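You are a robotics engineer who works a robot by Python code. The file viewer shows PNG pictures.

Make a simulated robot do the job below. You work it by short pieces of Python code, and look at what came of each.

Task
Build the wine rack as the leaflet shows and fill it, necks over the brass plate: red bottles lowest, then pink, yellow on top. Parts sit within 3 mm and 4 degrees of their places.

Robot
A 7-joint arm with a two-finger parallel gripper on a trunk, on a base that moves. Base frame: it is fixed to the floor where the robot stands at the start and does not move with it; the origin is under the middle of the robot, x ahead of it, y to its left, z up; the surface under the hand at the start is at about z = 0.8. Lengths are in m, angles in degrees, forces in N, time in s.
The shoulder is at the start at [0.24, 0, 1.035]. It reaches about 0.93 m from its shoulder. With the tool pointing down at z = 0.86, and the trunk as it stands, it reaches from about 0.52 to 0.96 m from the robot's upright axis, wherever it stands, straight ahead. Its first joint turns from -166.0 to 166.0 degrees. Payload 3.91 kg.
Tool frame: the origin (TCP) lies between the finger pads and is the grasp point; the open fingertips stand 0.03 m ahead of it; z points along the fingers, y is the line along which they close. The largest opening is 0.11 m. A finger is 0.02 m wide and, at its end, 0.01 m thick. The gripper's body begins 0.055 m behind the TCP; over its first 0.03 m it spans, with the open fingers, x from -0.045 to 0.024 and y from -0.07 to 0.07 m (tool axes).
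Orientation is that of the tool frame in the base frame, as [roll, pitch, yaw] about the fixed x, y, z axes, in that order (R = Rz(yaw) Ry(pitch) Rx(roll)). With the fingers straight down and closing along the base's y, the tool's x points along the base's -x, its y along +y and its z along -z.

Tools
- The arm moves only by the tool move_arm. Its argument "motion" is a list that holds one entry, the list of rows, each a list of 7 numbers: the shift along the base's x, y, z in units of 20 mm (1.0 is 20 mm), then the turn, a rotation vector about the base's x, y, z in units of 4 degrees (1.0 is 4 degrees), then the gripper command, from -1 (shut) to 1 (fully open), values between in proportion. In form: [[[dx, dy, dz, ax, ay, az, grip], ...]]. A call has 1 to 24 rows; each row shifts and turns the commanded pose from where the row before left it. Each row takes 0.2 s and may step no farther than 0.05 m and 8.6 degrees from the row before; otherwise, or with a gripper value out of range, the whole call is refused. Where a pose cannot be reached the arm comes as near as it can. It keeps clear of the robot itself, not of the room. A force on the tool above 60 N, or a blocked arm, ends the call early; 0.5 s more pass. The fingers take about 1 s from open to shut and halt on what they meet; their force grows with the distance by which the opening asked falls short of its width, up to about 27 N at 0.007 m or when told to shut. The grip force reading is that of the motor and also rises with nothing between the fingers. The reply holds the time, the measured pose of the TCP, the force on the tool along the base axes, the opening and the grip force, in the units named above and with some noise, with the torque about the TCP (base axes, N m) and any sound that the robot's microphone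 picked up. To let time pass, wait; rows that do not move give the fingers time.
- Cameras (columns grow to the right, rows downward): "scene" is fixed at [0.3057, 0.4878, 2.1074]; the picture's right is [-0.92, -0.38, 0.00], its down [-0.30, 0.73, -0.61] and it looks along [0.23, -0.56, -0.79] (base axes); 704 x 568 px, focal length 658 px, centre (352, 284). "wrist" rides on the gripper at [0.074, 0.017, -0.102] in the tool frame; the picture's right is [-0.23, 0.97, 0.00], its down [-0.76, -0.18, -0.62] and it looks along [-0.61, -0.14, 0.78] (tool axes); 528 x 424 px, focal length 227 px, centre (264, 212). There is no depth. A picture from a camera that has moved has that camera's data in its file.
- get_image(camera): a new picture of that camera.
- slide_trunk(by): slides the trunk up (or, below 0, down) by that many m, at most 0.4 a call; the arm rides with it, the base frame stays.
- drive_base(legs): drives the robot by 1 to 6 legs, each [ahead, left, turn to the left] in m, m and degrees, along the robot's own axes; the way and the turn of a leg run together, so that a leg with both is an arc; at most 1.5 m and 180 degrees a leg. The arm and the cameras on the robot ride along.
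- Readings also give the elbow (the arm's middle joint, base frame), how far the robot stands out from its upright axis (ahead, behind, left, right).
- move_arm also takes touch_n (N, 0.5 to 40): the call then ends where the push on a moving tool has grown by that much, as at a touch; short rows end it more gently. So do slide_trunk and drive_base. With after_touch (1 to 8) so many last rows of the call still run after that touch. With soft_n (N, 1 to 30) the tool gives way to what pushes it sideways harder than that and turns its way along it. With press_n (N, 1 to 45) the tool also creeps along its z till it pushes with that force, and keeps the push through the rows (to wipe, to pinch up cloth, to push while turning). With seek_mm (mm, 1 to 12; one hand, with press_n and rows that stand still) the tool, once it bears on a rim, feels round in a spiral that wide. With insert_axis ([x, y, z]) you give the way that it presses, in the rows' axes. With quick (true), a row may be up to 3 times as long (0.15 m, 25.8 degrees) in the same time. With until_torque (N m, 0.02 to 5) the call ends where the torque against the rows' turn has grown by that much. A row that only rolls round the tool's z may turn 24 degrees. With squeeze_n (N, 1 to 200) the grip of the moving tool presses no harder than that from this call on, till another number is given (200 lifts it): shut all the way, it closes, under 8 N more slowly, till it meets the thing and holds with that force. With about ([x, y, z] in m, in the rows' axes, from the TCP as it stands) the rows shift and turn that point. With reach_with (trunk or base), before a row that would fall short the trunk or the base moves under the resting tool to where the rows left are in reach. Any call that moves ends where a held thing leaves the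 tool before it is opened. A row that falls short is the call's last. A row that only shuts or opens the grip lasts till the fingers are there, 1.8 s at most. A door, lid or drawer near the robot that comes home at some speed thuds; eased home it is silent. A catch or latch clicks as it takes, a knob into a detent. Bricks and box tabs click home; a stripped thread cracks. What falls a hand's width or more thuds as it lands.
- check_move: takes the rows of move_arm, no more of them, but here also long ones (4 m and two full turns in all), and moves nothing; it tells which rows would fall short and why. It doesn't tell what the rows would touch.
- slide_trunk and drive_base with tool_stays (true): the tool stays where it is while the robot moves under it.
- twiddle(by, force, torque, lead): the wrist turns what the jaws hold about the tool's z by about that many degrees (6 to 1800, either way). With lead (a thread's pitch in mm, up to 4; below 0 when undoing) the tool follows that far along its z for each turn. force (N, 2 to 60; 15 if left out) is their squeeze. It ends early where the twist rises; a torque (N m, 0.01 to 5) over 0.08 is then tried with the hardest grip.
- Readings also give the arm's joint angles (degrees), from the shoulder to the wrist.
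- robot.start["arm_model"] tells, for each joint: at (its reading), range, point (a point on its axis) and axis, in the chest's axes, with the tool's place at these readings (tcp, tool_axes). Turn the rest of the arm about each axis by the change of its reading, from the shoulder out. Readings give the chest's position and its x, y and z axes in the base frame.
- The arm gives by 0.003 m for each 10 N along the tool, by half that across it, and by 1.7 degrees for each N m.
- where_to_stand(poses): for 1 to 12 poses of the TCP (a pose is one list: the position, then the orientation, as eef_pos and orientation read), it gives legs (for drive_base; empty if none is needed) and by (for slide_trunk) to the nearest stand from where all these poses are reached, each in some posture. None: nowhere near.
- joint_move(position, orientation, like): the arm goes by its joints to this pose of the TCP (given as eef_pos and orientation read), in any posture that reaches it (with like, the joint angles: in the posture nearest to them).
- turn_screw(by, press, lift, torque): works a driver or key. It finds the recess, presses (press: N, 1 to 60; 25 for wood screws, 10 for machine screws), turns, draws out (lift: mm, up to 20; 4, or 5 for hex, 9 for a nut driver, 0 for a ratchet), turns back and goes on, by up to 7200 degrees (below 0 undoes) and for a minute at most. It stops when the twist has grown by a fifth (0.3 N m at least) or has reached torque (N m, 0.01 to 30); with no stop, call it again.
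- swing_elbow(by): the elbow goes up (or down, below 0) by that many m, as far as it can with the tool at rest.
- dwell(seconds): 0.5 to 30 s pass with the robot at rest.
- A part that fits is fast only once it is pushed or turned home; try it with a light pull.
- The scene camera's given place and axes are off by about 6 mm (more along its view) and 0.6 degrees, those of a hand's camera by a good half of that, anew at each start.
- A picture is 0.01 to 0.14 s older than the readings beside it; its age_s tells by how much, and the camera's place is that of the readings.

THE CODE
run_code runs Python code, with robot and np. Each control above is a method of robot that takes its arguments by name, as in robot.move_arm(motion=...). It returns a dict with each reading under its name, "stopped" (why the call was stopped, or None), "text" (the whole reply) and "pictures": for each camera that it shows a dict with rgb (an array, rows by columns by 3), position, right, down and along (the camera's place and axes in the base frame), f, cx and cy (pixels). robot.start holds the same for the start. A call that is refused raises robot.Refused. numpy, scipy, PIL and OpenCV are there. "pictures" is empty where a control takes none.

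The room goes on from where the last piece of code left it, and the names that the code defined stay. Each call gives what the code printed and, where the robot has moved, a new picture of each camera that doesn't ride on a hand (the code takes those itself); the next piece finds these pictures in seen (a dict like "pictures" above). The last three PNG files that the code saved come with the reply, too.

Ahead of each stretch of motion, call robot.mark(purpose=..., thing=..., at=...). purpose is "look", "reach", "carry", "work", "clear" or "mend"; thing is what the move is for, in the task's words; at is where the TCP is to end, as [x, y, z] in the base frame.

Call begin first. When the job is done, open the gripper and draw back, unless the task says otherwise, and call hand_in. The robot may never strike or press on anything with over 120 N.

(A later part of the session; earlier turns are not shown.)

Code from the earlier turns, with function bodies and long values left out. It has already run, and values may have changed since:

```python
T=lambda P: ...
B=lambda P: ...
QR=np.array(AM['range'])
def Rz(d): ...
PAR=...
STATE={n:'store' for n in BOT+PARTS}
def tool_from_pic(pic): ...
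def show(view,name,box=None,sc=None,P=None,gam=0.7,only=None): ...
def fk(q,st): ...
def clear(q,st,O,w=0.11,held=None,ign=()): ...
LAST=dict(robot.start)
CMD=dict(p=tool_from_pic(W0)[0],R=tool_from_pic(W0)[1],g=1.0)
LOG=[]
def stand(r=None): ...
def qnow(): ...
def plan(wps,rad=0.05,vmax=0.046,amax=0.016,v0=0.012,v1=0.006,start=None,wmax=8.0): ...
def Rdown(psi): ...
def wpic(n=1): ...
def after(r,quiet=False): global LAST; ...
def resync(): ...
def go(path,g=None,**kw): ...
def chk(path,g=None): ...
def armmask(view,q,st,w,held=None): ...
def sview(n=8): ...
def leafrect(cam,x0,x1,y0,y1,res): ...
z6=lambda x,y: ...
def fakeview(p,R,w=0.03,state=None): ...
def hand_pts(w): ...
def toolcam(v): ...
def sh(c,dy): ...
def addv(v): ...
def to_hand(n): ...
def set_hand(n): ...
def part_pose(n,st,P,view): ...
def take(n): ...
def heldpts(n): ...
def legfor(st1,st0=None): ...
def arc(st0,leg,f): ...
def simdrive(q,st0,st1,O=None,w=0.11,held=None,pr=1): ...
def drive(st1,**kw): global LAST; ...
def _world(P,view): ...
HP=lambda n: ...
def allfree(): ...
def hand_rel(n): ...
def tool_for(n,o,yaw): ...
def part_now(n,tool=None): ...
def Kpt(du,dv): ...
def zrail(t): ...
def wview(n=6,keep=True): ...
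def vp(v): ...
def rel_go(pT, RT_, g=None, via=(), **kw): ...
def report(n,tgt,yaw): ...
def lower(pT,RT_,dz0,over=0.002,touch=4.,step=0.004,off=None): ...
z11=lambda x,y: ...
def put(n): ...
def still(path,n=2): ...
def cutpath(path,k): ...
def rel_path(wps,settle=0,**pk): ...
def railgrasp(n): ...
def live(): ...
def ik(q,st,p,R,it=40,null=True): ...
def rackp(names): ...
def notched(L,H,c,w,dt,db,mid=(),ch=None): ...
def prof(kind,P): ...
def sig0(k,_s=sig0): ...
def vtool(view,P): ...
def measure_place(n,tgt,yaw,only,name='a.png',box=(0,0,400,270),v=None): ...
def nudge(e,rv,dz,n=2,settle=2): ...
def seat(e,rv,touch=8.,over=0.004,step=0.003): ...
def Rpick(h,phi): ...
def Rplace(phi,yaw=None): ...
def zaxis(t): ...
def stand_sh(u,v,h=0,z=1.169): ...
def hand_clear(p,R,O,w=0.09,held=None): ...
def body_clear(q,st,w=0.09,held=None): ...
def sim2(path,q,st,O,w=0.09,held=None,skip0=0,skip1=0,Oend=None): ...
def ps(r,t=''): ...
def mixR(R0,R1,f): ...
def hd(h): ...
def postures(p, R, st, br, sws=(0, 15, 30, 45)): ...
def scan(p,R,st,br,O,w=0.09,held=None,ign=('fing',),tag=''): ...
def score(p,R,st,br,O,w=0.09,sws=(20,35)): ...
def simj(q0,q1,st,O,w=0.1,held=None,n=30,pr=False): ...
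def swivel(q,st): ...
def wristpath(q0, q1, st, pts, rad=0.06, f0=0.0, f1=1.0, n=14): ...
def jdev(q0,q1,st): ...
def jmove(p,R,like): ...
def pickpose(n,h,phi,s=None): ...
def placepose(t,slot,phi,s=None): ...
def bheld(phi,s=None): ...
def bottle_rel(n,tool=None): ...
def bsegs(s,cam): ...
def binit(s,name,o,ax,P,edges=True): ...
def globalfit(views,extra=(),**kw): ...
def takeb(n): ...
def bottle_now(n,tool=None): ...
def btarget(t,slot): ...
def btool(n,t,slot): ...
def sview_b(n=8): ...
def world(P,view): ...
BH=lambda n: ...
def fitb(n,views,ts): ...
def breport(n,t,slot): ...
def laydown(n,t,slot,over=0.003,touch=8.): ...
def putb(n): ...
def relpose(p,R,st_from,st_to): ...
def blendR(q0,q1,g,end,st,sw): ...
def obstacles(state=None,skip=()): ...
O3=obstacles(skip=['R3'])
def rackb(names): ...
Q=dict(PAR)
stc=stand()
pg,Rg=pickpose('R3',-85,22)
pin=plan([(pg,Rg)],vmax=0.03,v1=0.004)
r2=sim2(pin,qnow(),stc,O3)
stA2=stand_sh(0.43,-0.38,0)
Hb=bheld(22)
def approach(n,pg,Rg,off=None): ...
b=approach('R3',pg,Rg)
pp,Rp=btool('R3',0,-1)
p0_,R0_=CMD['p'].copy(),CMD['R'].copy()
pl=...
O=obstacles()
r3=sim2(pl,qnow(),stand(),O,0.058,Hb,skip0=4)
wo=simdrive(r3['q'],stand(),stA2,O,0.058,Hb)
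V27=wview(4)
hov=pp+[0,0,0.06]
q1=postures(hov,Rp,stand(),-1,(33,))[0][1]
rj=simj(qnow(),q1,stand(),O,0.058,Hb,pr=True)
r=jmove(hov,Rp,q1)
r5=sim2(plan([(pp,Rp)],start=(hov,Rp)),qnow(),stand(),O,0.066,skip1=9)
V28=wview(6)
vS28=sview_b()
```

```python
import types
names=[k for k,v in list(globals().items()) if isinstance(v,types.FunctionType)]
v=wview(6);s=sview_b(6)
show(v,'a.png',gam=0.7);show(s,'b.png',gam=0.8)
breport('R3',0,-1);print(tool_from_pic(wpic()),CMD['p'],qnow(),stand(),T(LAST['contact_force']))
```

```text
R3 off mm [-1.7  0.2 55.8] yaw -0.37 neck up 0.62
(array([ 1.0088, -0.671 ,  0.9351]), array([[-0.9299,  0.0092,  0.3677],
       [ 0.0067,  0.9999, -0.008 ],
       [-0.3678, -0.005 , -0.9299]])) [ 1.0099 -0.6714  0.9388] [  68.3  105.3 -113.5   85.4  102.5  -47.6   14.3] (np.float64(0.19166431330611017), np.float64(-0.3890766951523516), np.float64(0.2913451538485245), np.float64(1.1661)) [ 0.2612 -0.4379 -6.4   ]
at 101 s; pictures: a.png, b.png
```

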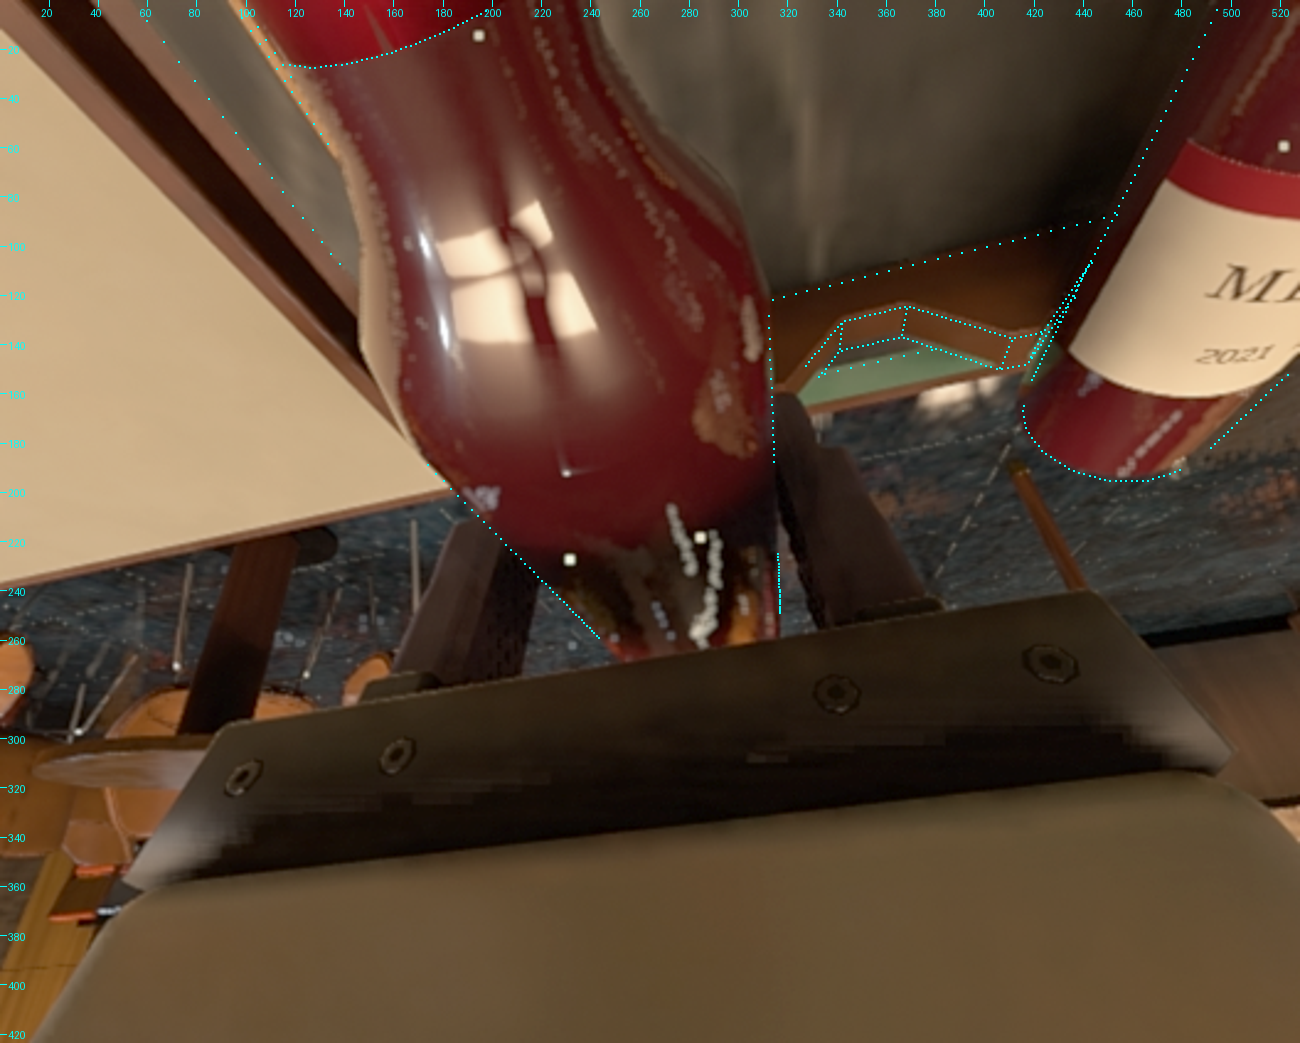

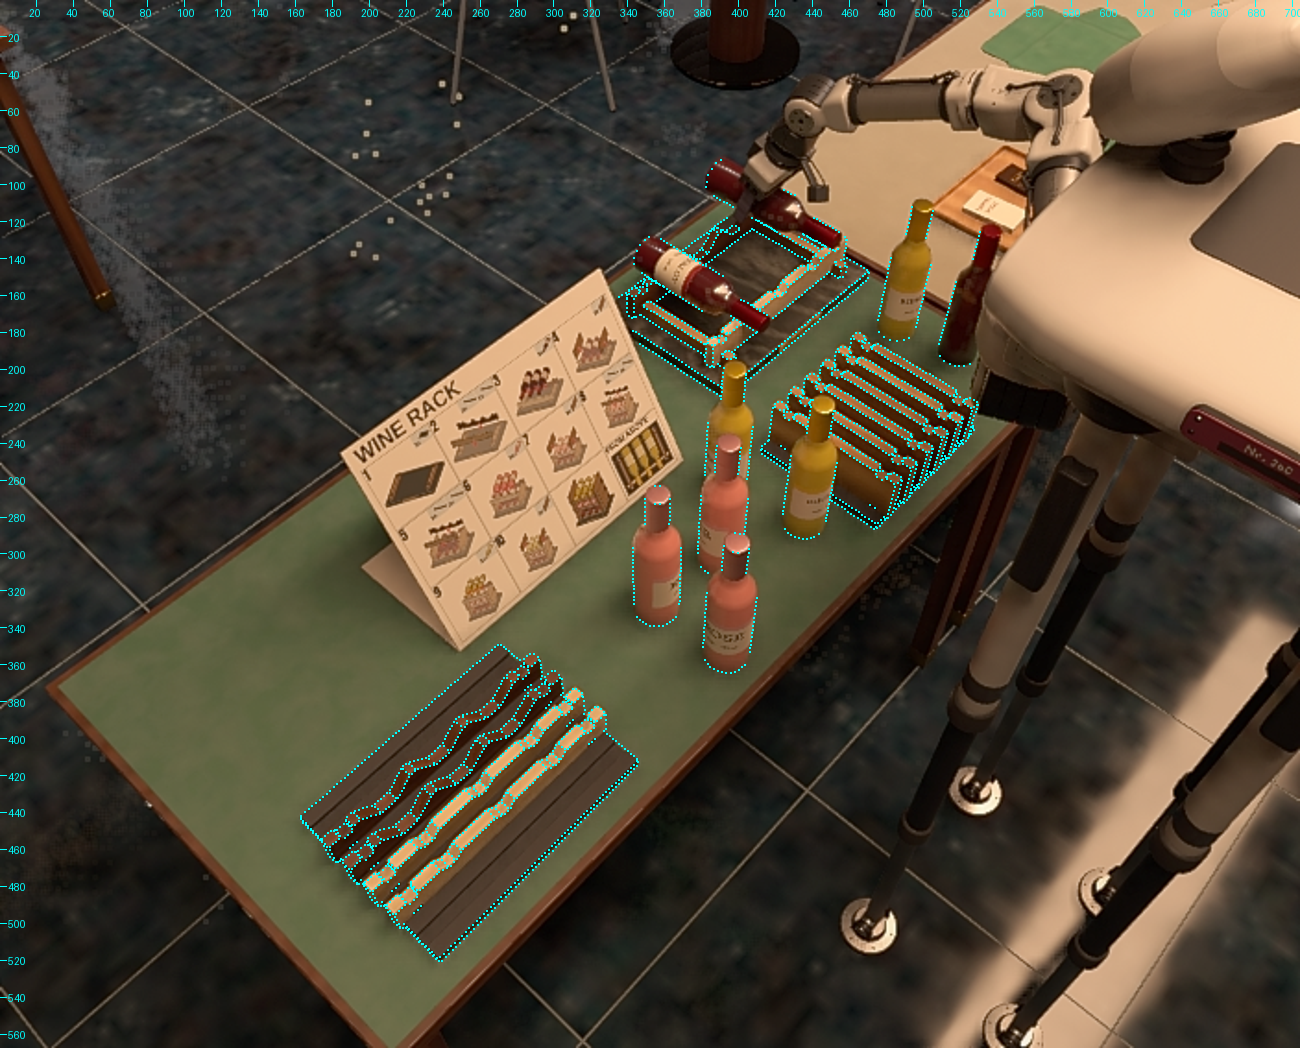

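```python
def lay(n,t,slot,du=0.,over=0.0008,h1=0.009):
    pp,Rp=btool(n,t,slot);pp=pp+[du,0,0.0008]
    p,R=tool_from_pic(wpic());dp=CMD['p']-p;dR=CMD['R']@R.T
    if p[2]-pp[2]>h1+0.006:
        go(still(plan([(pp+dp+[-0.001,0,h1],dR@Rp)],vmax=0.025,v1=0.004),1));e=breport(n,t,slot)
        p,R=tool_from_pic(wpic());dp=CMD['p']-p;dR=CMD['R']@R.T
    a=pp+[dp[0],dp[1],0];z0=CMD['p'][2]-pp[2];R1=dR@Rp
    zs=np.linspace(z0,-over,5)[1:]
    path=[(CMD['p']*[1,1,0]+(a-CMD['p'])*[1,1,0]*min(1,(i+1)/1.5)+[0,0,pp[2]+z],mixR(CMD['R'],R1,min(1,(i+1)/2))) for i,z in enumerate(zs)]
    r=go(still(path,2));breport(n,t,slot);return r
pp,Rp=btool('R3',0,-1)
robot.mark(purpose='carry',thing='red bottle',at=B(pp).tolist())
r=lay('R3',0,-1,du=-0.0005)
```

```text
t 102.9 stop None p [ 1.0094 -0.6723  0.8941] err mm [-0.7 -0.8  0.9] deg [-0.    0.51 -0.06] F [ 0.7 -0.6 -6. ] M [ 0.   -0.01  0.04] w 0.0578 gf 27.0 
   q [67.3, 101.2, -116.2, 84.1, 99.5, -44.1, 14.5] elbow [ 0.602 -0.703  1.226] stand [ 0.1931 -0.3897  0.2913  1.1702] {"joints allow a turn about the tool's z of": [180.0, -180.0]}
R3 off mm [-1.1 -1.3 14.7] yaw 0.14 neck up 0.23
t 104.4 stop None p [ 1.0091 -0.6707  0.8813] err mm [-1.5 -0.4  1.7] deg [0.19 0.33 0.29] F [-0.3 -0.9 -5.6] M [-0.03  0.15  0.13] w 0.0578 gf 26.9 
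   q [67.2, 99.9, -116.9, 83.8, 98.0, -43.0, 14.9] elbow [ 0.6   -0.702  1.216] stand [ 0.193  -0.3898  0.2913  1.1697] {'mean force': [-0.38, -0.52, -5.76], "joints allow a turn about the tool's z of": [170.0, -180.0]}
R3 off mm [-1.3  0.2  1.6] yaw 0.35 neck up -0.18
at 104 s; pictures: scene
```

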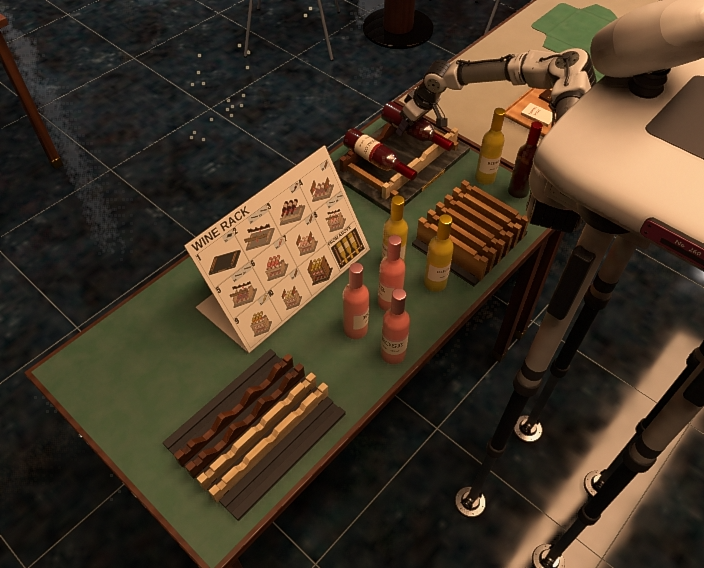

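```python
SG=0.088
st=dict(STATE);st['R3']='rack';PAR.update({'kR3_u':btarget(0,-1)[0],'kR3_v':btarget(0,-1)[1],'kR3_z':btarget(0,-1)[2],'kR3_a':-0.3,'kR3_t':0.})
O=obstacles(st);Ox=obstacles(st,skip=['R1'])
for nm,stn in [('now',stand()),('B',stand_sh(0.345,-0.45,-30)),('B2',stand_sh(0.36,-0.45,-20)),('B3',stand_sh(0.35,-0.5,-25)),('B4',stand_sh(0.33,-0.42,-10)),('B5',stand_sh(0.30,-0.45,-15)),('B6',stand_sh(0.30,-0.40,0))]:
    print(nm,np.round(stn,3))
    for h in(-10,0):
      for phi in (22,):
        pg,Rg=pickpose('R1',h,phi)
        print('  pick',h,phi,score(pg,Rg,stn,-1,Ox),score(pg-Rg[:,2]*0.07,Rg,stn,-1,Ox)[:1])
    pp,Rp=placepose(0,0,22);print('  lay',score(pp,Rp,stn,-1,Ox,w=0.066))
```

```text
now [ 0.193 -0.39   0.291  1.17 ]
  pick -10 22 (-0.028, 20, [143.0, 92.0, -129.0, 131.0, -85.0, -8.0, -30.0], (0.053, 'palm', 'S5'), -0.038) (np.float64(0.009),)
  pick 0 22 (-0.031, 20, [142.0, 91.0, -126.0, 126.0, -165.0, -12.0, 49.0], (0.068, 'palm', 'table'), -0.041) (-0.017,)
  lay (0.017, 20, [66.0, 97.0, -112.0, 93.0, 84.0, -49.0, 32.0], (0.017, 'palm', 'R2'), 0.095)
B [  0.137  -0.33  -30.      1.169]
  pick -10 22 (0.053, 20, [94.0, 92.0, -131.0, 136.0, -38.0, -28.0, -70.0], (0.053, 'palm', 'S5'), 0.044) (np.float64(0.018),)
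  pick 0 22 (np.float64(0.054), 35, [86.0, 102.0, -136.0, 132.0, -68.0, -26.0, -36.0], (0.068, 'palm', 'table'), 0.06) (0.034,)
  lay (0.017, 20, [19.0, 95.0, -112.0, 76.0, 88.0, -51.0, 31.0], (0.017, 'palm', 'R2'), 0.144)
B2 [  0.134  -0.368 -20.      1.169]
  pick -10 22 (np.float64(0.042), 35, [97.0, 101.0, -139.0, 137.0, -51.0, -36.0, -51.0], (0.053, 'palm', 'S5'), 0.033) (-0.005,)
  pick 0 22 (0.038, 35, [99.0, 102.0, -136.0, 133.0, -72.0, -25.0, -34.0], (0.068, 'palm', 'table'), 0.028) (-0.009,)
  lay (0.017, 20, [31.0, 95.0, -112.0, 81.0, 87.0, -51.0, 33.0], (0.017, 'palm', 'R2'), 0.136)
B3 [  0.132  -0.399 -25.      1.169]
  pick -10 22 (np.float64(0.023), 35, [86.0, 101.0, -142.0, 142.0, -45.0, -46.0, -58.0], (0.053, 'palm', 'S5'), 0.065) (-1,)
  pick 0 22 (np.float64(0.038), 35, [90.0, 101.0, -139.0, 139.0, -58.0, -32.0, -49.0], (0.068, 'palm', 'table'), 0.055) (np.float64(0.013),)
  lay (0.017, 20, [21.0, 95.0, -112.0, 81.0, 85.0, -52.0, 39.0], (0.017, 'palm', 'R2'), 0.142)
B4 [  0.094  -0.378 -10.      1.169]
  pick -10 22 (0.028, 35, [103.0, 102.0, -136.0, 131.0, -50.0, -34.0, -47.0], (0.053, 'palm', 'S5'), 0.018) (-0.018,)
  pick 0 22 (0.024, 35, [105.0, 102.0, -134.0, 127.0, -74.0, -24.0, -28.0], (0.068, 'palm', 'table'), 0.014) (-0.021,)
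  lay (0.017, 20, [38.0, 94.0, -112.0, 70.0, 92.0, -51.0, 23.0], (0.017, 'palm', 'R2'), 0.132)
B5 [  0.068  -0.388 -15.      1.169]
  pick -10 22 (np.float64(0.052), 35, [90.0, 102.0, -137.0, 133.0, -42.0, -40.0, -51.0], (0.053, 'palm', 'S5'), 0.052) (0.026,)
  pick 0 22 (0.055, 35, [93.0, 102.0, -135.0, 129.0, -59.0, -28.0, -40.0], (0.068, 'palm', 'table'), 0.045) (0.017,)
  lay (0.017, 20, [27.0, 93.0, -112.0, 62.0, 94.0, -52.0, 23.0], (0.017, 'palm', 'R2'), 0.142)
B6 [ 0.06  -0.4    0.     1.169]
  pick -10 22 (0.012, 35, [108.0, 102.0, -134.0, 126.0, -48.0, -32.0, -44.0], (0.053, 'palm', 'S5'), 0.002) (-0.032,)
  pick 0 22 (0.006, 35, [110.0, 101.0, -133.0, 121.0, -73.0, -23.0, -24.0], (0.068, 'palm', 'table'), -0.004) (-0.037,)
  lay (0.017, 20, [44.0, 92.0, -112.0, 57.0, 98.0, -51.0, 14.0], (0.017, 'palm', 'R2'), 0.129)
at 104 s; pictures: none, as the robot has not moved
```

```python
print(QR.T)
stB=stand_sh(0.335,-0.44,-30);print(stB)
pg,Rg=pickpose('R1',-3,22)
for back,up in((0.02,0.21),(0.04,0.21),(0.04,0.12),(0.05,0.05),(0.02,0.1),(0,0)):
    p=pg+[-back,0,up];print(back,up,hand_clear(p,Rg,O,0.1));scan(p,Rg,stB,-1,Ox,0.1)
```

```text
[[-164.  -66. -147.    2. -164. -115. -172.]
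 [ 164.  124.  147.  147.  164.  115.  172.]]
(np.float64(0.12715390309173474), np.float64(-0.32), -30, 1.169)
0.02 0.21 (0.057, 'fing', 'R1')
 sw 0 [ 110.   91.  -88.  143.   77.  -23. -164.] lim 4 (0.179, 'palm', 'Y3') (0.002, 'upper', 'self')
 sw 15 [ 110.  105.  -93.  143.   66.  -10. -148.] lim 4 (0.179, 'palm', 'Y3') (0.002, 'upper', 'self')
 sw 30 [108. 119. -98. 143. -53.  -6. -24.] lim 4 (0.179, 'palm', 'Y3') (-0.034, 'upper', 'self')
 sw 45 [ 105.  133. -105.  143.  -75.  -19.    4.] lim -9 (0.179, 'palm', 'Y3') (-0.026, 'upper', 'self')
0.04 0.21 (0.06, 'fing', 'R1')
 sw 0 [ 114.   91.  -88.  145.   84.  -23. -172.] lim 0 (0.198, 'palm', 'Y3') (-0.013, 'upper', 'self')
 sw 15 [ 114.  105.  -93.  145.   82.   -9. -165.] lim 2 (0.198, 'palm', 'Y3') (-0.013, 'upper', 'self')
 sw 30 [113. 119. -98. 145. -80.  -6.   2.] lim 2 (0.198, 'palm', 'Y3') (-0.038, 'upper', 'self')
 sw 45 [ 109.  133. -105.  145.  -84.  -20.   11.] lim -9 (0.198, 'palm', 'Y3') (-0.04, 'upper', 'self')
0.04 0.12 (0.032, 'fing', 'R1')
 sw 0 [ 114.   85. -105.  143.   66.  -17. -170.] lim 2 (0.127, 'palm', 'S5') (-0.013, 'upper', 'self')
 sw 15 [ 110.   99. -110.  143.   19.   -7. -117.] lim 4 (0.127, 'palm', 'S5') (0.001, 'upper', 'self')
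 sw 30 [ 104.  112. -116.  143.  -60.  -13.  -33.] lim 4 (0.127, 'palm', 'S5') (-0.005, 'upper', 'self')
 sw 45 [  96.  124. -125.  143.  -71.  -26.  -16.] lim 0 (0.127, 'palm', 'S5') (-0.004, 'upper', 'self')
0.05 0.05 (0.025, 'fing', 'R1')
 sw 0 [ 116.   80. -117.  139.   61.  -12. -178.] lim -6 (0.077, 'palm', 'S5') (-0.019, 'upper', 'self')
 sw 15 [ 109.   93. -121.  139.  -25.   -6.  -86.] lim 8 (0.077, 'palm', 'S5') (0.003, 'upper', 'self')
 sw 30 [ 101.  104. -128.  139.  -68.  -17.  -36.] lim 8 (0.077, 'palm', 'S5') (0.026, 'upper', 'self')
 sw 45 [  91.  115. -137.  139.  -73.  -31.  -25.] lim 8 (0.077, 'palm', 'S5') (0.02, 'upper', 'self')
0.02 0.1 (0.02, 'fing', 'R1')
 sw 0 [ 110.   84. -108.  140.   53.  -17. -159.] lim 7 (0.11, 'palm', 'S5') (0.002, 'upper', 'self')
 sw 15 [ 105.   97. -113.  140.    1.   -9. -101.] lim 7 (0.11, 'palm', 'S5') (0.017, 'upper', 'self')
 sw 30 [  98.  110. -120.  140.  -52.  -16.  -42.] lim 7 (0.11, 'palm', 'S5') (0.012, 'upper', 'self')
 sw 45 [  89.  121. -129.  140.  -65.  -29.  -23.] lim 3 (0.11, 'palm', 'S5') (0.016, 'upper', 'self')
0 0 (0.017, 'palm', 'R1')
 sw 0 [ 104.   77. -121.  131.   20.  -11. -139.] lim 16 (0.064, 'palm', 'S5') (0.018, 'upper', 'self')
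 sw 15 [  96.   88. -127.  131.  -38.  -14.  -74.] lim 16 (0.064, 'palm', 'S5') (0.038, 'upper', 'self')
 sw 30 [  88.   99. -133.  131.  -58.  -24.  -46.] lim 14 (0.064, 'palm', 'S5') (0.061, 'upper', 'self')
 sw 45 [  77.  108. -142.  131.  -64.  -36.  -32.] lim 5 (0.064, 'palm', 'S5') (0.064, 'upper', 'self')
at 104 s; pictures: none, as the robot has not moved
```

```python
print(robot.start['text'][:2500])
print(LAST['text'])
for i,l in enumerate(LOG[-22:]): print(l['time_s'],np.round(T(l['eef_pos']),3),l['joint angles'],l['gripper_width'],np.round(stand(l),3))
```

```text
time_s: 0.0
eef_pos: [0.395, -0.536, 1.0577]
orientation: [-180.0, 0.0, 180.0]
contact_force: [0.8, 0.5, -0.3]
ft_torque: [0.02, 0.0, 0.0]
gripper_width: 0.1104
grasp_force: 0.0
joint angles: [112.4, 99.2, -66.0, 78.0, 94.6, -115.2, -31.4]
elbow: [0.1316, -0.3415, 1.1071]
trunk travel left (down, up): [-0.55, 0.132]
robot x, y, heading: [-0.0027, -0.0041, -0.0]
stands out: [0.445, 0.34, 0.34, 0.608]
chest position: [0.14, 0.0009, 1.0347]
chest axes: [[1.0, 0.0, 0.0], [0.0, 1.0, 0.0], [0.0, 0.0, 1.0]]
time_s: 104.4
eef_pos: [0.7272, -0.9702, 0.88]
orientation: [179.7, 22.4, 160.7]
contact_force: [-0.6, -0.7, -5.6]
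mean force: [-0.38, -0.52, -5.76]
ft_torque: [0.02, 0.15, 0.13]
gripper_width: 0.0578
grasp_force: 26.9
joint angles: [67.2, 99.9, -116.9, 83.8, 98.0, -43.0, 14.9]
elbow: [0.3315, -0.862, 1.2161]
joints allow a turn about the tool's z of: [170.0, -180.0]
trunk travel left (down, up): [-0.682, 0.001]
robot x, y, heading: [0.0546, -0.4289, -19.2]
stands out: [0.837, 0.34, 0.34, 0.387]
chest position: [0.184, -0.4779, 1.1697]
chest axes: [[0.9443, -0.329, -0.0005], [0.329, 0.9443, 0.0002], [0.0004, -0.0004, 1.0]]
47.9 [ 0.905 -0.632  0.897] [80.8, 84.7, -94.8, 92.7, 84.5, -85.2, -78.1] 0.0135 [ 0.218 -0.32  -0.53   1.17 ]
48.8 [ 0.901 -0.634  0.894] [81.3, 84.4, -94.9, 92.8, 84.6, -85.3, -78.5] 0.0135 [ 0.218 -0.32  -0.53   1.17 ]
51.0 [ 0.902 -0.634  0.873] [80.7, 83.4, -96.9, 92.0, 83.1, -83.7, -78.3] 0.0135 [ 0.217 -0.32  -0.53   1.169]
54.9 [ 0.993 -0.58   1.002] [89.5, 81.1, -89.1, 112.7, 58.1, -50.5, -99.5] 0.0899 [ 0.217 -0.32  -0.53   1.169]
58.6 [ 1.066 -0.334  0.947] [47.7, 92.5, -118.9, 66.4, 1.5, 64.1, -108.0] 0.0899 [ 0.217 -0.32  -0.53   1.169]
61.0 [ 1.074 -0.244  0.9  ] [40.4, 87.3, -118.6, 66.6, 0.6, 55.1, -108.3] 0.0899 [ 0.217 -0.32  -0.53   1.169]
62.4 [ 1.075 -0.244  0.9  ] [40.3, 87.3, -118.6, 66.5, 0.6, 55.1, -108.3] 0.0576 [ 0.217 -0.32  -0.53   1.169]
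67.7 [ 0.998 -0.513  0.914] [68.2, 105.6, -113.2, 102.9, -93.1, 45.9, -142.8] 0.0576 [ 0.218 -0.321 -0.53   1.17 ]
70.1 [ 0.998 -0.512  0.882] [68.3, 102.8, -116.3, 103.9, -102.8, 40.8, -136.7] 0.0576 [ 0.218 -0.322 -0.524  1.17 ]
70.9 [ 0.999 -0.512  0.883] [68.1, 102.7, -116.3, 103.7, -102.8, 40.8, -136.8] 0.0576 [ 0.218 -0.322 -0.535  1.17 ]
71.8 [ 0.998 -0.511  0.882] [68.3, 102.7, -116.4, 104.0, -103.2, 40.7, -136.6] 0.0576 [ 0.217 -0.322 -0.53   1.17 ]
74.9 [ 0.999 -0.511  0.996] [80.9, 104.2, -103.1, 109.8, -91.4, 33.3, -128.9] 0.0899 [ 0.217 -0.321 -0.53   1.17 ]
78.6 [ 1.096 -0.45   1.14 ] [43.1, 110.1, -101.4, 95.8, 44.3, -97.5, -73.0] 0.0899 [ 0.217 -0.321 -0.53   1.17 ]
84.5 [1.058 0.23  1.141] [43.2, 110.2, -101.4, 96.0, 44.1, -97.4, -73.0] 0.0899 [0.177 0.345 0.395 1.17 ]
87.3 [1.076 0.163 0.922] [27.2, 85.3, -112.8, 57.5, 39.1, -103.3, -59.8] 0.0899 [0.178 0.345 0.395 1.17 ]
88.6 [1.081 0.088 0.886] [30.0, 82.2, -115.6, 49.5, 37.1, -93.3, -62.1] 0.0899 [0.178 0.345 0.395 1.17 ]
89.8 [1.081 0.086 0.887] [29.8, 82.2, -115.6, 49.4, 37.1, -93.3, -62.3] 0.0578 [0.178 0.345 0.395 1.17 ]
92.6 [1.032 0.147 1.193] [40.0, 108.2, -86.5, 60.9, 70.9, -114.7, -35.5] 0.0578 [0.177 0.344 0.395 1.166]
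98.6 [ 1.046 -0.59   1.193] [40.0, 108.2, -86.6, 60.7, 70.8, -114.7, -35.7] 0.0578 [ 0.192 -0.39   0.291  1.166]
101.0 [ 1.01  -0.672  0.937] [68.3, 105.3, -113.5, 85.4, 102.5, -47.6, 14.3] 0.0578 [ 0.192 -0.389  0.291  1.166]
102.9 [ 1.011 -0.671  0.895] [67.3, 101.2, -116.2, 84.1, 99.5, -44.1, 14.5] 0.0578 [ 0.193 -0.39   0.291  1.17 ]
104.4 [ 1.009 -0.672  0.88 ] [67.2, 99.9, -116.9, 83.8, 98.0, -43.0, 14.9] 0.0578 [ 0.193 -0.39   0.291  1.17 ]
at 104 s; pictures: none, as the robot has not moved
```

```python
def boardgrasp(n,du=-0.005): 
    return np.array([PAR[n+'_u'],PAR[n+'_v'],0.886])+Rz(PAR[n+'_a'])@[du,0,0],Rdown(180+PAR[n+'_a'])
def zboard(t): return zrail(t)+PAR['dH']-0.016
def boardplace(t,side,du=-0.005,dz=0.): return Kpt(du,side*0.135)+[0,0,zboard(t)+0.08+dz],Rdown(180+PAR['K_a'])
pg,Rg=pickpose('R1',0,22)
res=[]
for su,sv in((0.335,-0.44),(0.36,-0.40),(0.375,-0.38),(0.35,-0.42)):
  for hh in(-30,-40,-50):
    stn=stand_sh(su,sv,hh)
    if stn[0]>0.225: continue
    sc=[score(pg,Rg,stn,-1,Ox,sws=(15,30))[0],score(pg+[-0.03,0,0.1],Rg,stn,-1,Ox,sws=(15,30))[0],score(pg+[-0.02,0,0.2],Rg,stn,-1,Ox,sws=(15,30))[0]]
    s2=[score(*boardgrasp('S5'),stn,-1,O,0.026,sws=(15,))[0],score(*boardgrasp('S4'),stn,-1,O,0.026,sws=(15,))[0],score(*boardplace(0,-1),stn,-1,Ox,0.026,sws=(15,30))[0],score(*boardplace(0,1),stn,-1,Ox,0.026,sws=(15,30))[0]]
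    print(su,sv,hh,np.round(stn[:2],3),np.array(sc),np.array(s2))
```

```text
0.335 -0.44 -30 [ 0.127 -0.32 ] [0.063 0.018 0.004] [0.048 0.056 0.085 0.083]
0.335 -0.44 -40 [ 0.151 -0.286] [0.063 0.038 0.007] [0.048 0.056 0.085 0.083]
0.335 -0.44 -50 [ 0.181 -0.256] [0.063 0.038 0.019] [0.048 0.056 0.085 0.083]
0.36 -0.4 -30 [ 0.152 -0.28 ] [0.05  0.015 0.001] [0.048 0.049 0.085 0.083]
0.36 -0.4 -40 [ 0.176 -0.246] [0.05  0.032 0.029] [0.048 0.049 0.085 0.083]
0.36 -0.4 -50 [ 0.206 -0.216] [0.05  0.036 0.033] [0.048 0.049 0.085 0.083]
0.375 -0.38 -30 [ 0.167 -0.26 ] [ 0.049  0.015 -0.005] [0.048 0.046 0.085 0.083]
0.375 -0.38 -40 [ 0.191 -0.226] [0.049 0.031 0.028] [0.048 0.046 0.085 0.083]
0.375 -0.38 -50 [ 0.221 -0.196] [0.049 0.042 0.042] [0.048 0.046 0.085 0.083]
0.35 -0.42 -30 [ 0.142 -0.3  ] [0.055 0.015 0.005] [0.048 0.05  0.085 0.083]
0.35 -0.42 -40 [ 0.166 -0.266] [0.055 0.034 0.026] [0.048 0.05  0.085 0.083]
0.35 -0.42 -50 [ 0.196 -0.236] [0.055 0.035 0.026] [0.048 0.05  0.085 0.083]
at 104 s; pictures: none, as the robot has not moved
```

```python
stB=stand_sh(0.355,-0.41,-45);print(stB)
st0=stand();p0,R0=CMD['p'].copy(),CMD['R'].copy()
lift=plan([(p0+[0,0,0.05],R0),(p0+[-0.02,0.03,0.13],R0)],v1=0.015)
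r1=sim2(lift,qnow(),st0,O,0.09,skip0=4);ps(r1,'lift')
pg,Rg=pickpose('R1',0,22)
ph=pg+[-0.025,0,0.195]
for sw,qh in postures(ph,Rg,stB,-1,(15,22,28)):
    print(sw,qh.round(0))
    ps(simj(r1['q'],qh,st0,O,0.1,pr=(sw==22)),'  j at A2');print('  dev',jdev(r1['q'],qh,st0));simdrive(qh,st0,stB,O,0.1)
    d=plan([(pg+[-0.025,0,0.04],Rg),(pg,Rg)],start=(ph,Rg));ps(sim2(d,qh,stB,Ox,0.1),'  desc');print('  ',min(hand_clear(a,b,O,0.1) for a,b in d))
    # tool stays
    q=r1['q'];leg=legfor(stB,st0);wo=(9,)
    for f in np.linspace(0,1,20):
        s_=arc(st0,leg,f);q,e=ik(q,s_,*lift[-1]);wo=min(wo,clear(q,s_,O,0.09))
    print('  stays',q.round(0),wo);ps(simj(q,qh,stB,O,0.1,pr=(sw==22)),'  j at B');print('  dev',jdev(q,qh,stB))
```

```text
(np.float64(0.18529437251522857), np.float64(-0.2402943725152286), -45, 1.169)
lift {'q': [73.0, 111.0, -106.0, 94.0, 103.0, -52.0, 19.0], 'worst': (0.029, 'palm', 'R3', 0), 'self': (0.064, 'upper', 'self', 5), 'err': np.float64(0.0), 'dq': 3, 'n': 6, 'lim': 13}
15 [ 98. 104. -97. 138. 133. -10. 140.]
  j at A2 {'q': [98.0, 104.0, -97.0, 138.0, 133.0, -10.0, 140.0], 'worst': (0.06, 'fing', 'R2', np.float64(0.41)), 'self': (0.026, 'upper', 'self', np.float64(1.0)), 'len': np.float64(0.289), 'straight': np.float64(0.279), 'zmin': np.float64(1.004)}
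  dev 0.033
drive [ -0.066   0.139 -45.291] worst (0.029, 'palm', 'R1', np.float64(0.71)) max u 0.193 tcp [ 0.6279 -0.7224  1.0861]
  desc {'q': [88.0, 85.0, -123.0, 127.0, 119.0, 0.0, 126.0], 'worst': (0.053, 'fing', 'Y3', 7), 'self': (0.03, 'upper', 'self', 0), 'err': np.float64(0.0), 'dq': 6, 'n': 8, 'lim': 9}
   (0.017, 'palm', 'R1')
  stays [  15.  104. -103.   78.  100.  -59.   17.] (0.079, 'fing', 'R3')
  j at B {'q': [98.0, 104.0, -97.0, 138.0, 133.0, -10.0, 140.0], 'worst': (-0.011, 'fing', 'Y3', np.float64(0.59)), 'self': (0.026, 'upper', 'self', np.float64(1.0)), 'len': np.float64(0.4), 'straight': np.float64(0.38), 'zmin': np.float64(1.006)}
  dev 0.054
22 [ 97. 110. -99. 138. 176.  -7.  98.]
[[ 0.991 -0.64   1.01 ]
 [ 0.976 -0.603  1.007]
 [ 0.961 -0.568  1.01 ]
 [ 0.946 -0.535  1.017]
 [ 0.93  -0.507  1.027]
 [ 0.915 -0.482  1.039]
 [ 0.9   -0.461  1.052]
 [ 0.886 -0.444  1.064]
 [ 0.872 -0.43   1.075]
 [ 0.857 -0.42   1.083]]
  j at A2 {'q': [97.0, 110.0, -99.0, 138.0, 176.0, -7.0, 98.0], 'worst': (0.066, 'fing', 'R3', np.float64(0.1)), 'self': (0.009, 'upper', 'self', np.float64(1.0)), 'len': np.float64(0.289), 'straight': np.float64(0.279), 'zmin': np.float64(1.007)}
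  dev 0.031
drive [ -0.066   0.139 -45.291] worst (0.029, 'palm', 'R1', np.float64(0.71)) max u 0.193 tcp [ 0.6279 -0.7224  1.086 ]
  desc {'q': [88.0, 85.0, -123.0, 127.0, 141.0, 0.0, 104.0], 'worst': (0.053, 'fing', 'Y3', 7), 'self': (0.02, 'upper', 'self', 0), 'err': np.float64(0.0), 'dq': 18, 'n': 8, 'lim': 6}
   (0.017, 'palm', 'R1')
  stays [  15.  104. -103.   78.  100.  -59.   17.] (0.079, 'fing', 'R3')
[[ 0.991 -0.64   1.009]
 [ 0.954 -0.657  1.01 ]
 [ 0.916 -0.671  1.015]
 [ 0.878 -0.682  1.024]
 [ 0.84  -0.692  1.035]
 [ 0.803 -0.7    1.048]
 [ 0.765 -0.708  1.06 ]
 [ 0.728 -0.714  1.071]
 [ 0.69  -0.719  1.08 ]
 [ 0.653 -0.722  1.085]]
  j at B {'q': [97.0, 110.0, -99.0, 138.0, 176.0, -7.0, 98.0], 'worst': (-0.011, 'fing', 'Y3', np.float64(0.55)), 'self': (0.009, 'upper', 'self', np.float64(1.0)), 'len': np.float64(0.384), 'straight': np.float64(0.38), 'zmin': np.float64(1.009)}
  dev 0.019
28 [  96.  116. -102.  138. -141.   -9.   57.]
  j at A2 {'q': [96.0, 116.0, -102.0, 138.0, -141.0, -9.0, 57.0], 'worst': (0.08, 'fing', 'R3', np.float64(0.0)), 'self': (0.002, 'upper', 'self', np.float64(1.0)), 'len': np.float64(0.532), 'straight': np.float64(0.278), 'zmin': np.float64(1.01)}
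  dev 0.155
drive [ -0.066   0.139 -45.291] worst (0.029, 'palm', 'R1', np.float64(0.71)) max u 0.193 tcp [ 0.6279 -0.7224  1.086 ]
  desc {'q': [88.0, 84.0, -122.0, 127.0, -149.0, 0.0, 34.0], 'worst': (0.053, 'fing', 'Y3', 7), 'self': (0.008, 'upper', 'self', 0), 'err': np.float64(0.0), 'dq': 6, 'n': 8, 'lim': 9}
   (0.017, 'palm', 'R1')
  stays [  15.  104. -103.   78.  100.  -59.   17.] (0.079, 'fing', 'R3')
  j at B {'q': [96.0, 116.0, -102.0, 138.0, -141.0, -9.0, 57.0], 'worst': (0.048, 'fing', 'R1', np.float64(1.0)), 'self': (0.002, 'upper', 'self', np.float64(1.0)), 'len': np.float64(0.669), 'straight': np.float64(0.38), 'zmin': np.float64(1.009)}
  dev 0.239
at 104 s; pictures: none, as the robot has not moved
```

```python
import time
def cyc(n,stn,h,br,sw,t,slot,state,hov,lifts,brl=-1,swl=25,phi=22,w=0.1,hl=0.06,pr=False):
    O=obstacles(state);Ox={k:f for k,f in O.items() if k!=n};held=bheld(phi)
    pg,Rg=pickpose(n,h,phi);d=np.array([np.cos(np.radians(h)),np.sin(np.radians(h)),0])
    hp=[pg-d*a+[0,0,b] for a,b in hov]
    P_=postures(hp[0],Rg,stn,br,(sw,))
    if not P_: return None
    qh=P_[0][1]
    dn=plan([(a,Rg) for a in hp[1:]]+[(pg,Rg)],start=(hp[0],Rg));r1=sim2(dn,qh,stn,Ox,w)
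    up=plan([(pg+a,Rg) for a in lifts],start=(pg,Rg),v1=0.015);r2=sim2(up,r1['q'],stn,Ox,0.058,held,skip0=3)
    pp,Rp=placepose(t,slot,phi);P_=postures(pp+[0,0,hl],Rp,stn,brl,(swl,))
    if not P_: return None
    ql=P_[0][1];r3=simj(r2['q'],ql,stn,Ox,0.058,held,n=20,pr=pr);dv=jdev(r2['q'],ql,stn)
    r4=sim2(plan([(pp,Rp)],start=(pp+[0,0,hl],Rp)),ql,stn,Ox,0.066,held,skip1=9)
    j6=min(abs(r['Q'][:,5]).min() for r in(r1,r2,r4));lim=min(r1['lim'],r2['lim'],r4['lim']);slf=min(r['self'][0] for r in(r1,r2,r3,r4))
    return dict(qh=qh,qg=r1['q'],qu=r2['q'],ql=ql,j6=round(j6),lim=lim,self=slf,c=[r['worst'] for r in(r1,r2,r3,r4)],dev=dv,len=r3['len'],zmin=r3['zmin'],err=max(r1['err'],r2['err'],r4['err']))
def pc(r,t=''):
    if r is None: print(t,None);return
    print(t,' '.join(f"{k}={(v.round(0).astype(int).tolist() if k[0]=='q' else [(c[0],c[1],c[2]) for c in v] if k=='c' else v)}" for k,v in r.items()))
t0=time.time()
for h,br in((-15,-1),(15,1),(25,1)):
  for stn in(stand_sh(0.355,-0.41,-45),stand_sh(0.335,-0.45,-45)):
    for brl in(-1,1):
        pc(cyc('R1',stn,h,br,15,0,0,st,[(0.025,0.195),(0.025,0.04)],[(0,0,0.1),(0.06,0.12,0.15)],brl=brl),f'{h} {br} {np.round(stn[:3],2)} {brl}')
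print(time.time()-t0)
```

```text
-15 -1 [  0.19  -0.24 -45.  ] -1 None
-15 -1 [  0.19  -0.24 -45.  ] 1 None
-15 -1 [  0.17  -0.28 -45.  ] -1 None
-15 -1 [  0.17  -0.28 -45.  ] 1 None
15 1 [  0.19  -0.24 -45.  ] -1 qh=[94, 103, -98, 128, -15, 28, -78] qg=[86, 83, -119, 118, -27, 21, -92] qu=[76, 106, -107, 142, -17, -4, -75] ql=[8, 102, -112, 78, 98, -51, 24] j6=2 lim=5 self=0.039 c=[(0.059, 'fing', 'Y3'), (0.024, 'held', 'Y3'), (-0.021, 'body', 'Y3'), (0.017, 'palm', 'R2')] dev=0.118 len=0.412 zmin=0.939 err=0.0
15 1 [  0.19  -0.24 -45.  ] 1 qh=[94, 103, -98, 128, -15, 28, -78] qg=[86, 83, -119, 118, -27, 21, -92] qu=[76, 106, -107, 142, -17, -4, -75] ql=[8, 102, -112, 78, -82, 51, -156] j6=2 lim=5 self=0.039 c=[(0.059, 'fing', 'Y3'), (0.024, 'held', 'Y3'), (-0.009, 'body', 'Y3'), (0.017, 'palm', 'R2')] dev=0.02 len=0.315 zmin=0.938 err=0.0
15 1 [  0.17  -0.28 -45.  ] -1 qh=[92, 103, -97, 134, -20, 21, -71] qg=[84, 83, -120, 123, -33, 13, -86] qu=[68, 110, -108, 145, -19, -14, -68] ql=[3, 102, -112, 76, 97, -52, 28] j6=2 lim=2 self=0.042 c=[(0.059, 'fing', 'Y3'), (0.024, 'held', 'Y3'), (-0.018, 'body', 'Y3'), (0.017, 'palm', 'R2')] dev=0.117 len=0.411 zmin=0.939 err=0.0
15 1 [  0.17  -0.28 -45.  ] 1 qh=[92, 103, -97, 134, -20, 21, -71] qg=[84, 83, -120, 123, -33, 13, -86] qu=[68, 110, -108, 145, -19, -14, -68] ql=[3, 102, -112, 76, -83, 52, -152] j6=2 lim=2 self=0.042 c=[(0.059, 'fing', 'Y3'), (0.024, 'held', 'Y3'), (-0.004, 'body', 'Y3'), (0.017, 'palm', 'R2')] dev=0.016 len=0.315 zmin=0.939 err=0.0
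25 1 [  0.19  -0.24 -45.  ] -1 qh=[90, 103, -98, 121, -12, 40, -85] qg=[82, 84, -117, 112, -23, 33, -98] qu=[76, 103, -105, 136, -15, 11, -81] ql=[8, 102, -112, 78, 98, -51, 24] j6=11 lim=11 self=0.049 c=[(0.049, 'fing', 'Y3'), (0.024, 'held', 'Y3'), (-0.016, 'body', 'Y3'), (0.017, 'palm', 'R2')] dev=0.117 len=0.416 zmin=0.939 err=0.0
25 1 [  0.19  -0.24 -45.  ] 1 qh=[90, 103, -98, 121, -12, 40, -85] qg=[82, 84, -117, 112, -23, 33, -98] qu=[76, 103, -105, 136, -15, 11, -81] ql=[8, 102, -112, 78, -82, 51, -156] j6=11 lim=11 self=0.049 c=[(0.049, 'fing', 'Y3'), (0.024, 'held', 'Y3'), (-0.021, 'body', 'Y3'), (0.017, 'palm', 'R2')] dev=0.03 len=0.319 zmin=0.935 err=0.0
25 1 [  0.17  -0.28 -45.  ] -1 qh=[89, 103, -98, 127, -13, 33, -81] qg=[81, 84, -119, 118, -25, 25, -95] qu=[70, 105, -106, 139, -16, 2, -77] ql=[3, 102, -112, 76, 97, -52, 28] j6=2 lim=8 self=0.051 c=[(0.049, 'fing', 'Y3'), (0.024, 'held', 'Y3'), (-0.016, 'body', 'Y3'), (0.017, 'palm', 'R2')] dev=0.114 len=0.411 zmin=0.939 err=0.0
25 1 [  0.17  -0.28 -45.  ] 1 qh=[89, 103, -98, 127, -13, 33, -81] qg=[81, 84, -119, 118, -25, 25, -95] qu=[70, 105, -106, 139, -16, 2, -77] ql=[3, 102, -112, 76, -83, 52, -152] j6=2 lim=8 self=0.051 c=[(0.049, 'fing', 'Y3'), (0.024, 'held', 'Y3'), (-0.02, 'body', 'Y3'), (0.017, 'palm', 'R2')] dev=0.025 len=0.317 zmin=0.936 err=0.0
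7.853896617889404
at 104 s; pictures: none, as the robot has not moved
```

```python
stB=stand_sh(0.355,-0.41,-45)
for h in(22,30):
 for le in((0.06,0.13,0.2),(0.12,0.16,0.19),(0.18,0.16,0.19)):
  for brl in(-1,1):
    r=cyc('R1',stB,h,1,15,0,0,st,[(0.025,0.195),(0.025,0.04)],[(0,0,0.1),(0.03,0.1,0.16),le],brl=brl,hl=0.085,swl=28)
    pc({k:r[k] for k in('qu','ql','j6','lim','self','c','dev','len')},f'{h} {le} {brl}')
```

```text
22 (0.06, 0.13, 0.2) -1 qu=[78, 110, -98, 140, -11, 8, -75] ql=[8, 106, -113, 78, 103, -51, 23] j6=8 lim=7 self=0.046 c=[(0.052, 'fing', 'Y3'), (0.033, 'held', 'Y3'), (-0.003, 'palm', 'Y3'), (0.017, 'palm', 'R2')] dev=0.121 len=0.429
22 (0.06, 0.13, 0.2) 1 qu=[78, 110, -98, 140, -11, 8, -75] ql=[8, 106, -113, 78, -77, 51, -157] j6=8 lim=7 self=0.046 c=[(0.052, 'fing', 'Y3'), (0.033, 'held', 'Y3'), (-0.004, 'body', 'Y3'), (0.017, 'palm', 'R2')] dev=0.019 len=0.324
22 (0.12, 0.16, 0.19) -1 qu=[64, 111, -101, 137, -9, -2, -73] ql=[8, 106, -113, 78, 103, -51, 23] j6=1 lim=9 self=0.046 c=[(0.052, 'fing', 'Y3'), (0.033, 'held', 'Y3'), (0.019, 'palm', 'Y3'), (0.017, 'palm', 'R2')] dev=0.096 len=0.352
22 (0.12, 0.16, 0.19) 1 qu=[64, 111, -101, 137, -9, -2, -73] ql=[8, 106, -113, 78, -77, 51, -157] j6=1 lim=9 self=0.046 c=[(0.052, 'fing', 'Y3'), (0.033, 'held', 'Y3'), (0.035, 'body', 'Y3'), (0.017, 'palm', 'R2')] dev=0.021 len=0.27
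22 (0.18, 0.16, 0.19) -1 qu=[53, 112, -103, 128, -8, -4, -71] ql=[8, 106, -113, 78, 103, -51, 23] j6=1 lim=10 self=0.046 c=[(0.052, 'fing', 'Y3'), (0.021, 'palm', 'Y3'), (0.032, 'body', 'Y3'), (0.017, 'palm', 'R2')] dev=0.086 len=0.299
22 (0.18, 0.16, 0.19) 1 qu=[53, 112, -103, 128, -8, -4, -71] ql=[8, 106, -113, 78, -77, 51, -157] j6=1 lim=10 self=0.046 c=[(0.052, 'fing', 'Y3'), (0.021, 'palm', 'Y3'), (0.044, 'palm', 'Y3'), (0.017, 'palm', 'R2')] dev=0.035 len=0.229
30 (0.06, 0.13, 0.2) -1 qu=[77, 107, -98, 135, -10, 18, -79] ql=[8, 106, -113, 78, 103, -51, 23] j6=18 lim=12 self=0.055 c=[(0.045, 'fing', 'Y3'), (0.033, 'held', 'Y3'), (-0.001, 'palm', 'Y3'), (0.017, 'palm', 'R2')] dev=0.121 len=0.434
30 (0.06, 0.13, 0.2) 1 qu=[77, 107, -98, 135, -10, 18, -79] ql=[8, 106, -113, 78, -77, 51, -157] j6=18 lim=12 self=0.055 c=[(0.045, 'fing', 'Y3'), (0.033, 'held', 'Y3'), (-0.012, 'body', 'Y3'), (0.017, 'palm', 'R2')] dev=0.028 len=0.327
30 (0.12, 0.16, 0.19) -1 qu=[64, 108, -100, 132, -10, 9, -76] ql=[8, 106, -113, 78, 103, -51, 23] j6=9 lim=14 self=0.055 c=[(0.045, 'fing', 'Y3'), (0.032, 'palm', 'Y3'), (0.015, 'palm', 'Y3'), (0.017, 'palm', 'R2')] dev=0.097 len=0.359
30 (0.12, 0.16, 0.19) 1 qu=[64, 108, -100, 132, -10, 9, -76] ql=[8, 106, -113, 78, -77, 51, -157] j6=9 lim=14 self=0.055 c=[(0.045, 'fing', 'Y3'), (0.032, 'palm', 'Y3'), (0.022, 'body', 'Y3'), (0.017, 'palm', 'R2')] dev=0.022 len=0.268
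30 (0.18, 0.16, 0.19) -1 qu=[53, 108, -102, 124, -9, 8, -75] ql=[8, 106, -113, 78, 103, -51, 23] j6=8 lim=15 self=0.055 c=[(0.045, 'fing', 'Y3'), (0.014, 'palm', 'Y3'), (0.029, 'body', 'Y3'), (0.017, 'palm', 'R2')] dev=0.09 len=0.31
30 (0.18, 0.16, 0.19) 1 qu=[53, 108, -102, 124, -9, 8, -75] ql=[8, 106, -113, 78, -77, 51, -157] j6=8 lim=15 self=0.055 c=[(0.045, 'fing', 'Y3'), (0.014, 'palm', 'Y3'), (0.04, 'body', 'Y3'), (0.017, 'palm', 'R2')] dev=0.029 len=0.223
at 104 s; pictures: none, as the robot has not moved
```

```python
for h in(22,):
 for le in((0.13,0.15,0.225),(0.10,0.15,0.235)):
  for hl in(0.11,0.13):
    r=cyc('R1',stB,h,1,15,0,0,st,[(0.025,0.195),(0.025,0.04)],[(0,0,0.12),(0.03,0.09,0.2),le],brl=-1,hl=hl,swl=25)
    pc(r,f'{h} {le} {hl}')
qh=r['qh']
for end in([-0.02,0.03,0.13],[-0.03,0.02,0.2],[0,0,0.09]):
    lift=plan([(p0+[0,0,0.05],R0),(p0+end,R0)],v1=0.015)
    r1=sim2(lift,qnow(),st0,O,0.09,skip0=4);ps(r1,'lift')
    ps(simj(r1['q'],qh,st0,O,0.1),'  j at A2');print('  dev',jdev(r1['q'],qh,st0));simdrive(qh,st0,stB,O,0.1)
    q=r1['q'];leg=legfor(stB,st0);wo=(9,)
    for f in np.linspace(0,1,20):
        s_=arc(st0,leg,f);q,e=ik(q,s_,*lift[-1]);wo=min(wo,clear(q,s_,O,0.09))
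    print('  stays',q.round(0),wo);ps(simj(q,qh,stB,O,0.1,pr=True),'  j at B');print('  dev',jdev(q,qh,stB))
```

```text
22 (0.13, 0.15, 0.225) 0.11 qh=[91, 103, -98, 123, -12, 36, -83] qg=[83, 84, -118, 114, -23, 29, -97] qu=[65, 115, -96, 134, -8, 2, -69] ql=[9, 106, -109, 78, 102, -55, 23] j6=2 lim=9 self=0.046 c=[(0.052, 'fing', 'Y3'), (0.031, 'held', 'Y3'), (0.047, 'palm', 'Y3'), (0.017, 'palm', 'R2')] dev=0.113 len=0.371 zmin=0.989 err=0.0
22 (0.13, 0.15, 0.225) 0.13 qh=[91, 103, -98, 123, -12, 36, -83] qg=[83, 84, -118, 114, -23, 29, -97] qu=[65, 115, -96, 134, -8, 2, -69] ql=[9, 108, -108, 78, 103, -56, 22] j6=2 lim=9 self=0.046 c=[(0.052, 'fing', 'Y3'), (0.031, 'held', 'Y3'), (0.049, 'palm', 'Y3'), (0.017, 'palm', 'R2')] dev=0.113 len=0.366 zmin=1.009 err=0.0
22 (0.1, 0.15, 0.235) 0.11 qh=[91, 103, -98, 123, -12, 36, -83] qg=[83, 84, -118, 114, -23, 29, -97] qu=[71, 115, -93, 138, -8, 4, -68] ql=[9, 106, -109, 78, 102, -55, 23] j6=4 lim=9 self=0.046 c=[(0.052, 'fing', 'Y3'), (0.032, 'held', 'Y3'), (0.05, 'palm', 'Y3'), (0.017, 'palm', 'R2')] dev=0.123 len=0.409 zmin=0.989 err=0.0
22 (0.1, 0.15, 0.235) 0.13 qh=[91, 103, -98, 123, -12, 36, -83] qg=[83, 84, -118, 114, -23, 29, -97] qu=[71, 115, -93, 138, -8, 4, -68] ql=[9, 108, -108, 78, 103, -56, 22] j6=4 lim=9 self=0.046 c=[(0.052, 'fing', 'Y3'), (0.032, 'held', 'Y3'), (0.052, 'palm', 'Y3'), (0.017, 'palm', 'R2')] dev=0.123 len=0.404 zmin=1.009 err=0.0
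lift {'q': [73.0, 111.0, -106.0, 94.0, 103.0, -52.0, 19.0], 'worst': (0.029, 'palm', 'R3', 0), 'self': (0.064, 'upper', 'self', 5), 'err': np.float64(0.0), 'dq': 3, 'n': 6, 'lim': 13}
  j at A2 {'q': [91.0, 103.0, -98.0, 123.0, -12.0, 36.0, -83.0], 'worst': (0.08, 'fing', 'R3', np.float64(0.0)), 'self': (0.042, 'upper', 'self', np.float64(1.0)), 'len': np.float64(0.4), 'straight': np.float64(0.269), 'zmin': np.float64(1.01)}
  dev 0.11
drive [ -0.066   0.139 -45.291] worst (0.029, 'palm', 'R1', np.float64(0.75)) max u 0.193 tcp [ 0.6299 -0.7331  1.0859]
  stays [  15.  104. -103.   78.  100.  -59.   17.] (0.079, 'fing', 'R3')
[[ 0.991 -0.64   1.009]
 [ 0.986 -0.709  1.023]
 [ 0.971 -0.764  1.044]
 [ 0.946 -0.804  1.069]
 [ 0.914 -0.827  1.093]
 [ 0.875 -0.834  1.112]
 [ 0.83  -0.827  1.124]
 [ 0.781 -0.809  1.127]
 [ 0.727 -0.783  1.119]
 [ 0.67  -0.754  1.102]]
  j at B {'q': [91.0, 103.0, -98.0, 123.0, -12.0, 36.0, -83.0], 'worst': (0.048, 'fing', 'R1', np.float64(1.0)), 'self': (0.042, 'upper', 'self', np.float64(1.0)), 'len': np.float64(0.55), 'straight': np.float64(0.38), 'zmin': np.float64(1.009)}
  dev 0.174
lift {'q': [77.0, 112.0, -96.0, 93.0, 105.0, -61.0, 16.0], 'worst': (0.028, 'palm', 'R3', 0), 'self': (0.057, 'upper', 'self', 6), 'err': np.float64(0.0), 'dq': 4, 'n': 8, 'lim': 12}
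  j at A2 {'q': [91.0, 103.0, -98.0, 123.0, -12.0, 36.0, -83.0], 'worst': (0.086, 'wrist', 'Y3', np.float64(1.0)), 'self': (0.042, 'upper', 'self', np.float64(0.97)), 'len': np.float64(0.419), 'straight': np.float64(0.261), 'zmin': np.float64(1.08)}
  dev 0.107
drive [ -0.066   0.139 -45.291] worst (0.029, 'palm', 'R1', np.float64(0.75)) max u 0.193 tcp [ 0.6299 -0.7331  1.0859]
  stays [ 18. 107. -95.  78. 101. -66.  15.] (0.139, 'cam', 'Y3')
[[ 0.981 -0.65   1.079]
 [ 0.977 -0.723  1.086]
 [ 0.962 -0.781  1.101]
 [ 0.939 -0.823  1.12 ]
 [ 0.908 -0.847  1.138]
 [ 0.87  -0.853  1.15 ]
 [ 0.828 -0.843  1.154]
 [ 0.78  -0.821  1.148]
 [ 0.728 -0.791  1.132]
 [ 0.671 -0.757  1.107]]
  j at B {'q': [91.0, 103.0, -98.0, 123.0, -12.0, 36.0, -83.0], 'worst': (0.048, 'fing', 'R1', np.float64(1.0)), 'self': (0.042, 'upper', 'self', np.float64(1.0)), 'len': np.float64(0.553), 'straight': np.float64(0.36), 'zmin': np.float64(1.079)}
  dev 0.186
lift {'q': [70.0, 107.0, -111.0, 87.0, 104.0, -49.0, 14.0], 'worst': (0.028, 'palm', 'R3', 0), 'self': (0.075, 'upper', 'self', 4), 'err': np.float64(0.0), 'dq': 2, 'n': 5, 'lim': 17}
  j at A2 {'q': [91.0, 103.0, -98.0, 123.0, -12.0, 36.0, -83.0], 'worst': (0.052, 'fing', 'R3', np.float64(0.07)), 'self': (0.042, 'upper', 'self', np.float64(1.0)), 'len': np.float64(0.436), 'straight': np.float64(0.316), 'zmin': np.float64(0.97)}
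  dev 0.114
drive [ -0.066   0.139 -45.291] worst (0.029, 'palm', 'R1', np.float64(0.75)) max u 0.193 tcp [ 0.6299 -0.7331  1.0859]
  stays [  12.  100. -107.   69.  102.  -56.   11.] (0.051, 'fing', 'R3')
[[ 1.011 -0.67   0.969]
 [ 1.    -0.74   0.986]
 [ 0.981 -0.795  1.011]
 [ 0.954 -0.834  1.039]
 [ 0.92  -0.855  1.068]
 [ 0.879 -0.859  1.093]
 [ 0.833 -0.848  1.11 ]
 [ 0.783 -0.824  1.118]
 [ 0.728 -0.793  1.114]
 [ 0.67  -0.757  1.1  ]]
  j at B {'q': [91.0, 103.0, -98.0, 123.0, -12.0, 36.0, -83.0], 'worst': (0.039, 'fing', 'R3', np.float64(0.07)), 'self': (0.042, 'upper', 'self', np.float64(1.0)), 'len': np.float64(0.578), 'straight': np.float64(0.403), 'zmin': np.float64(0.969)}
  dev 0.181
at 104 s; pictures: none, as the robot has not moved
```

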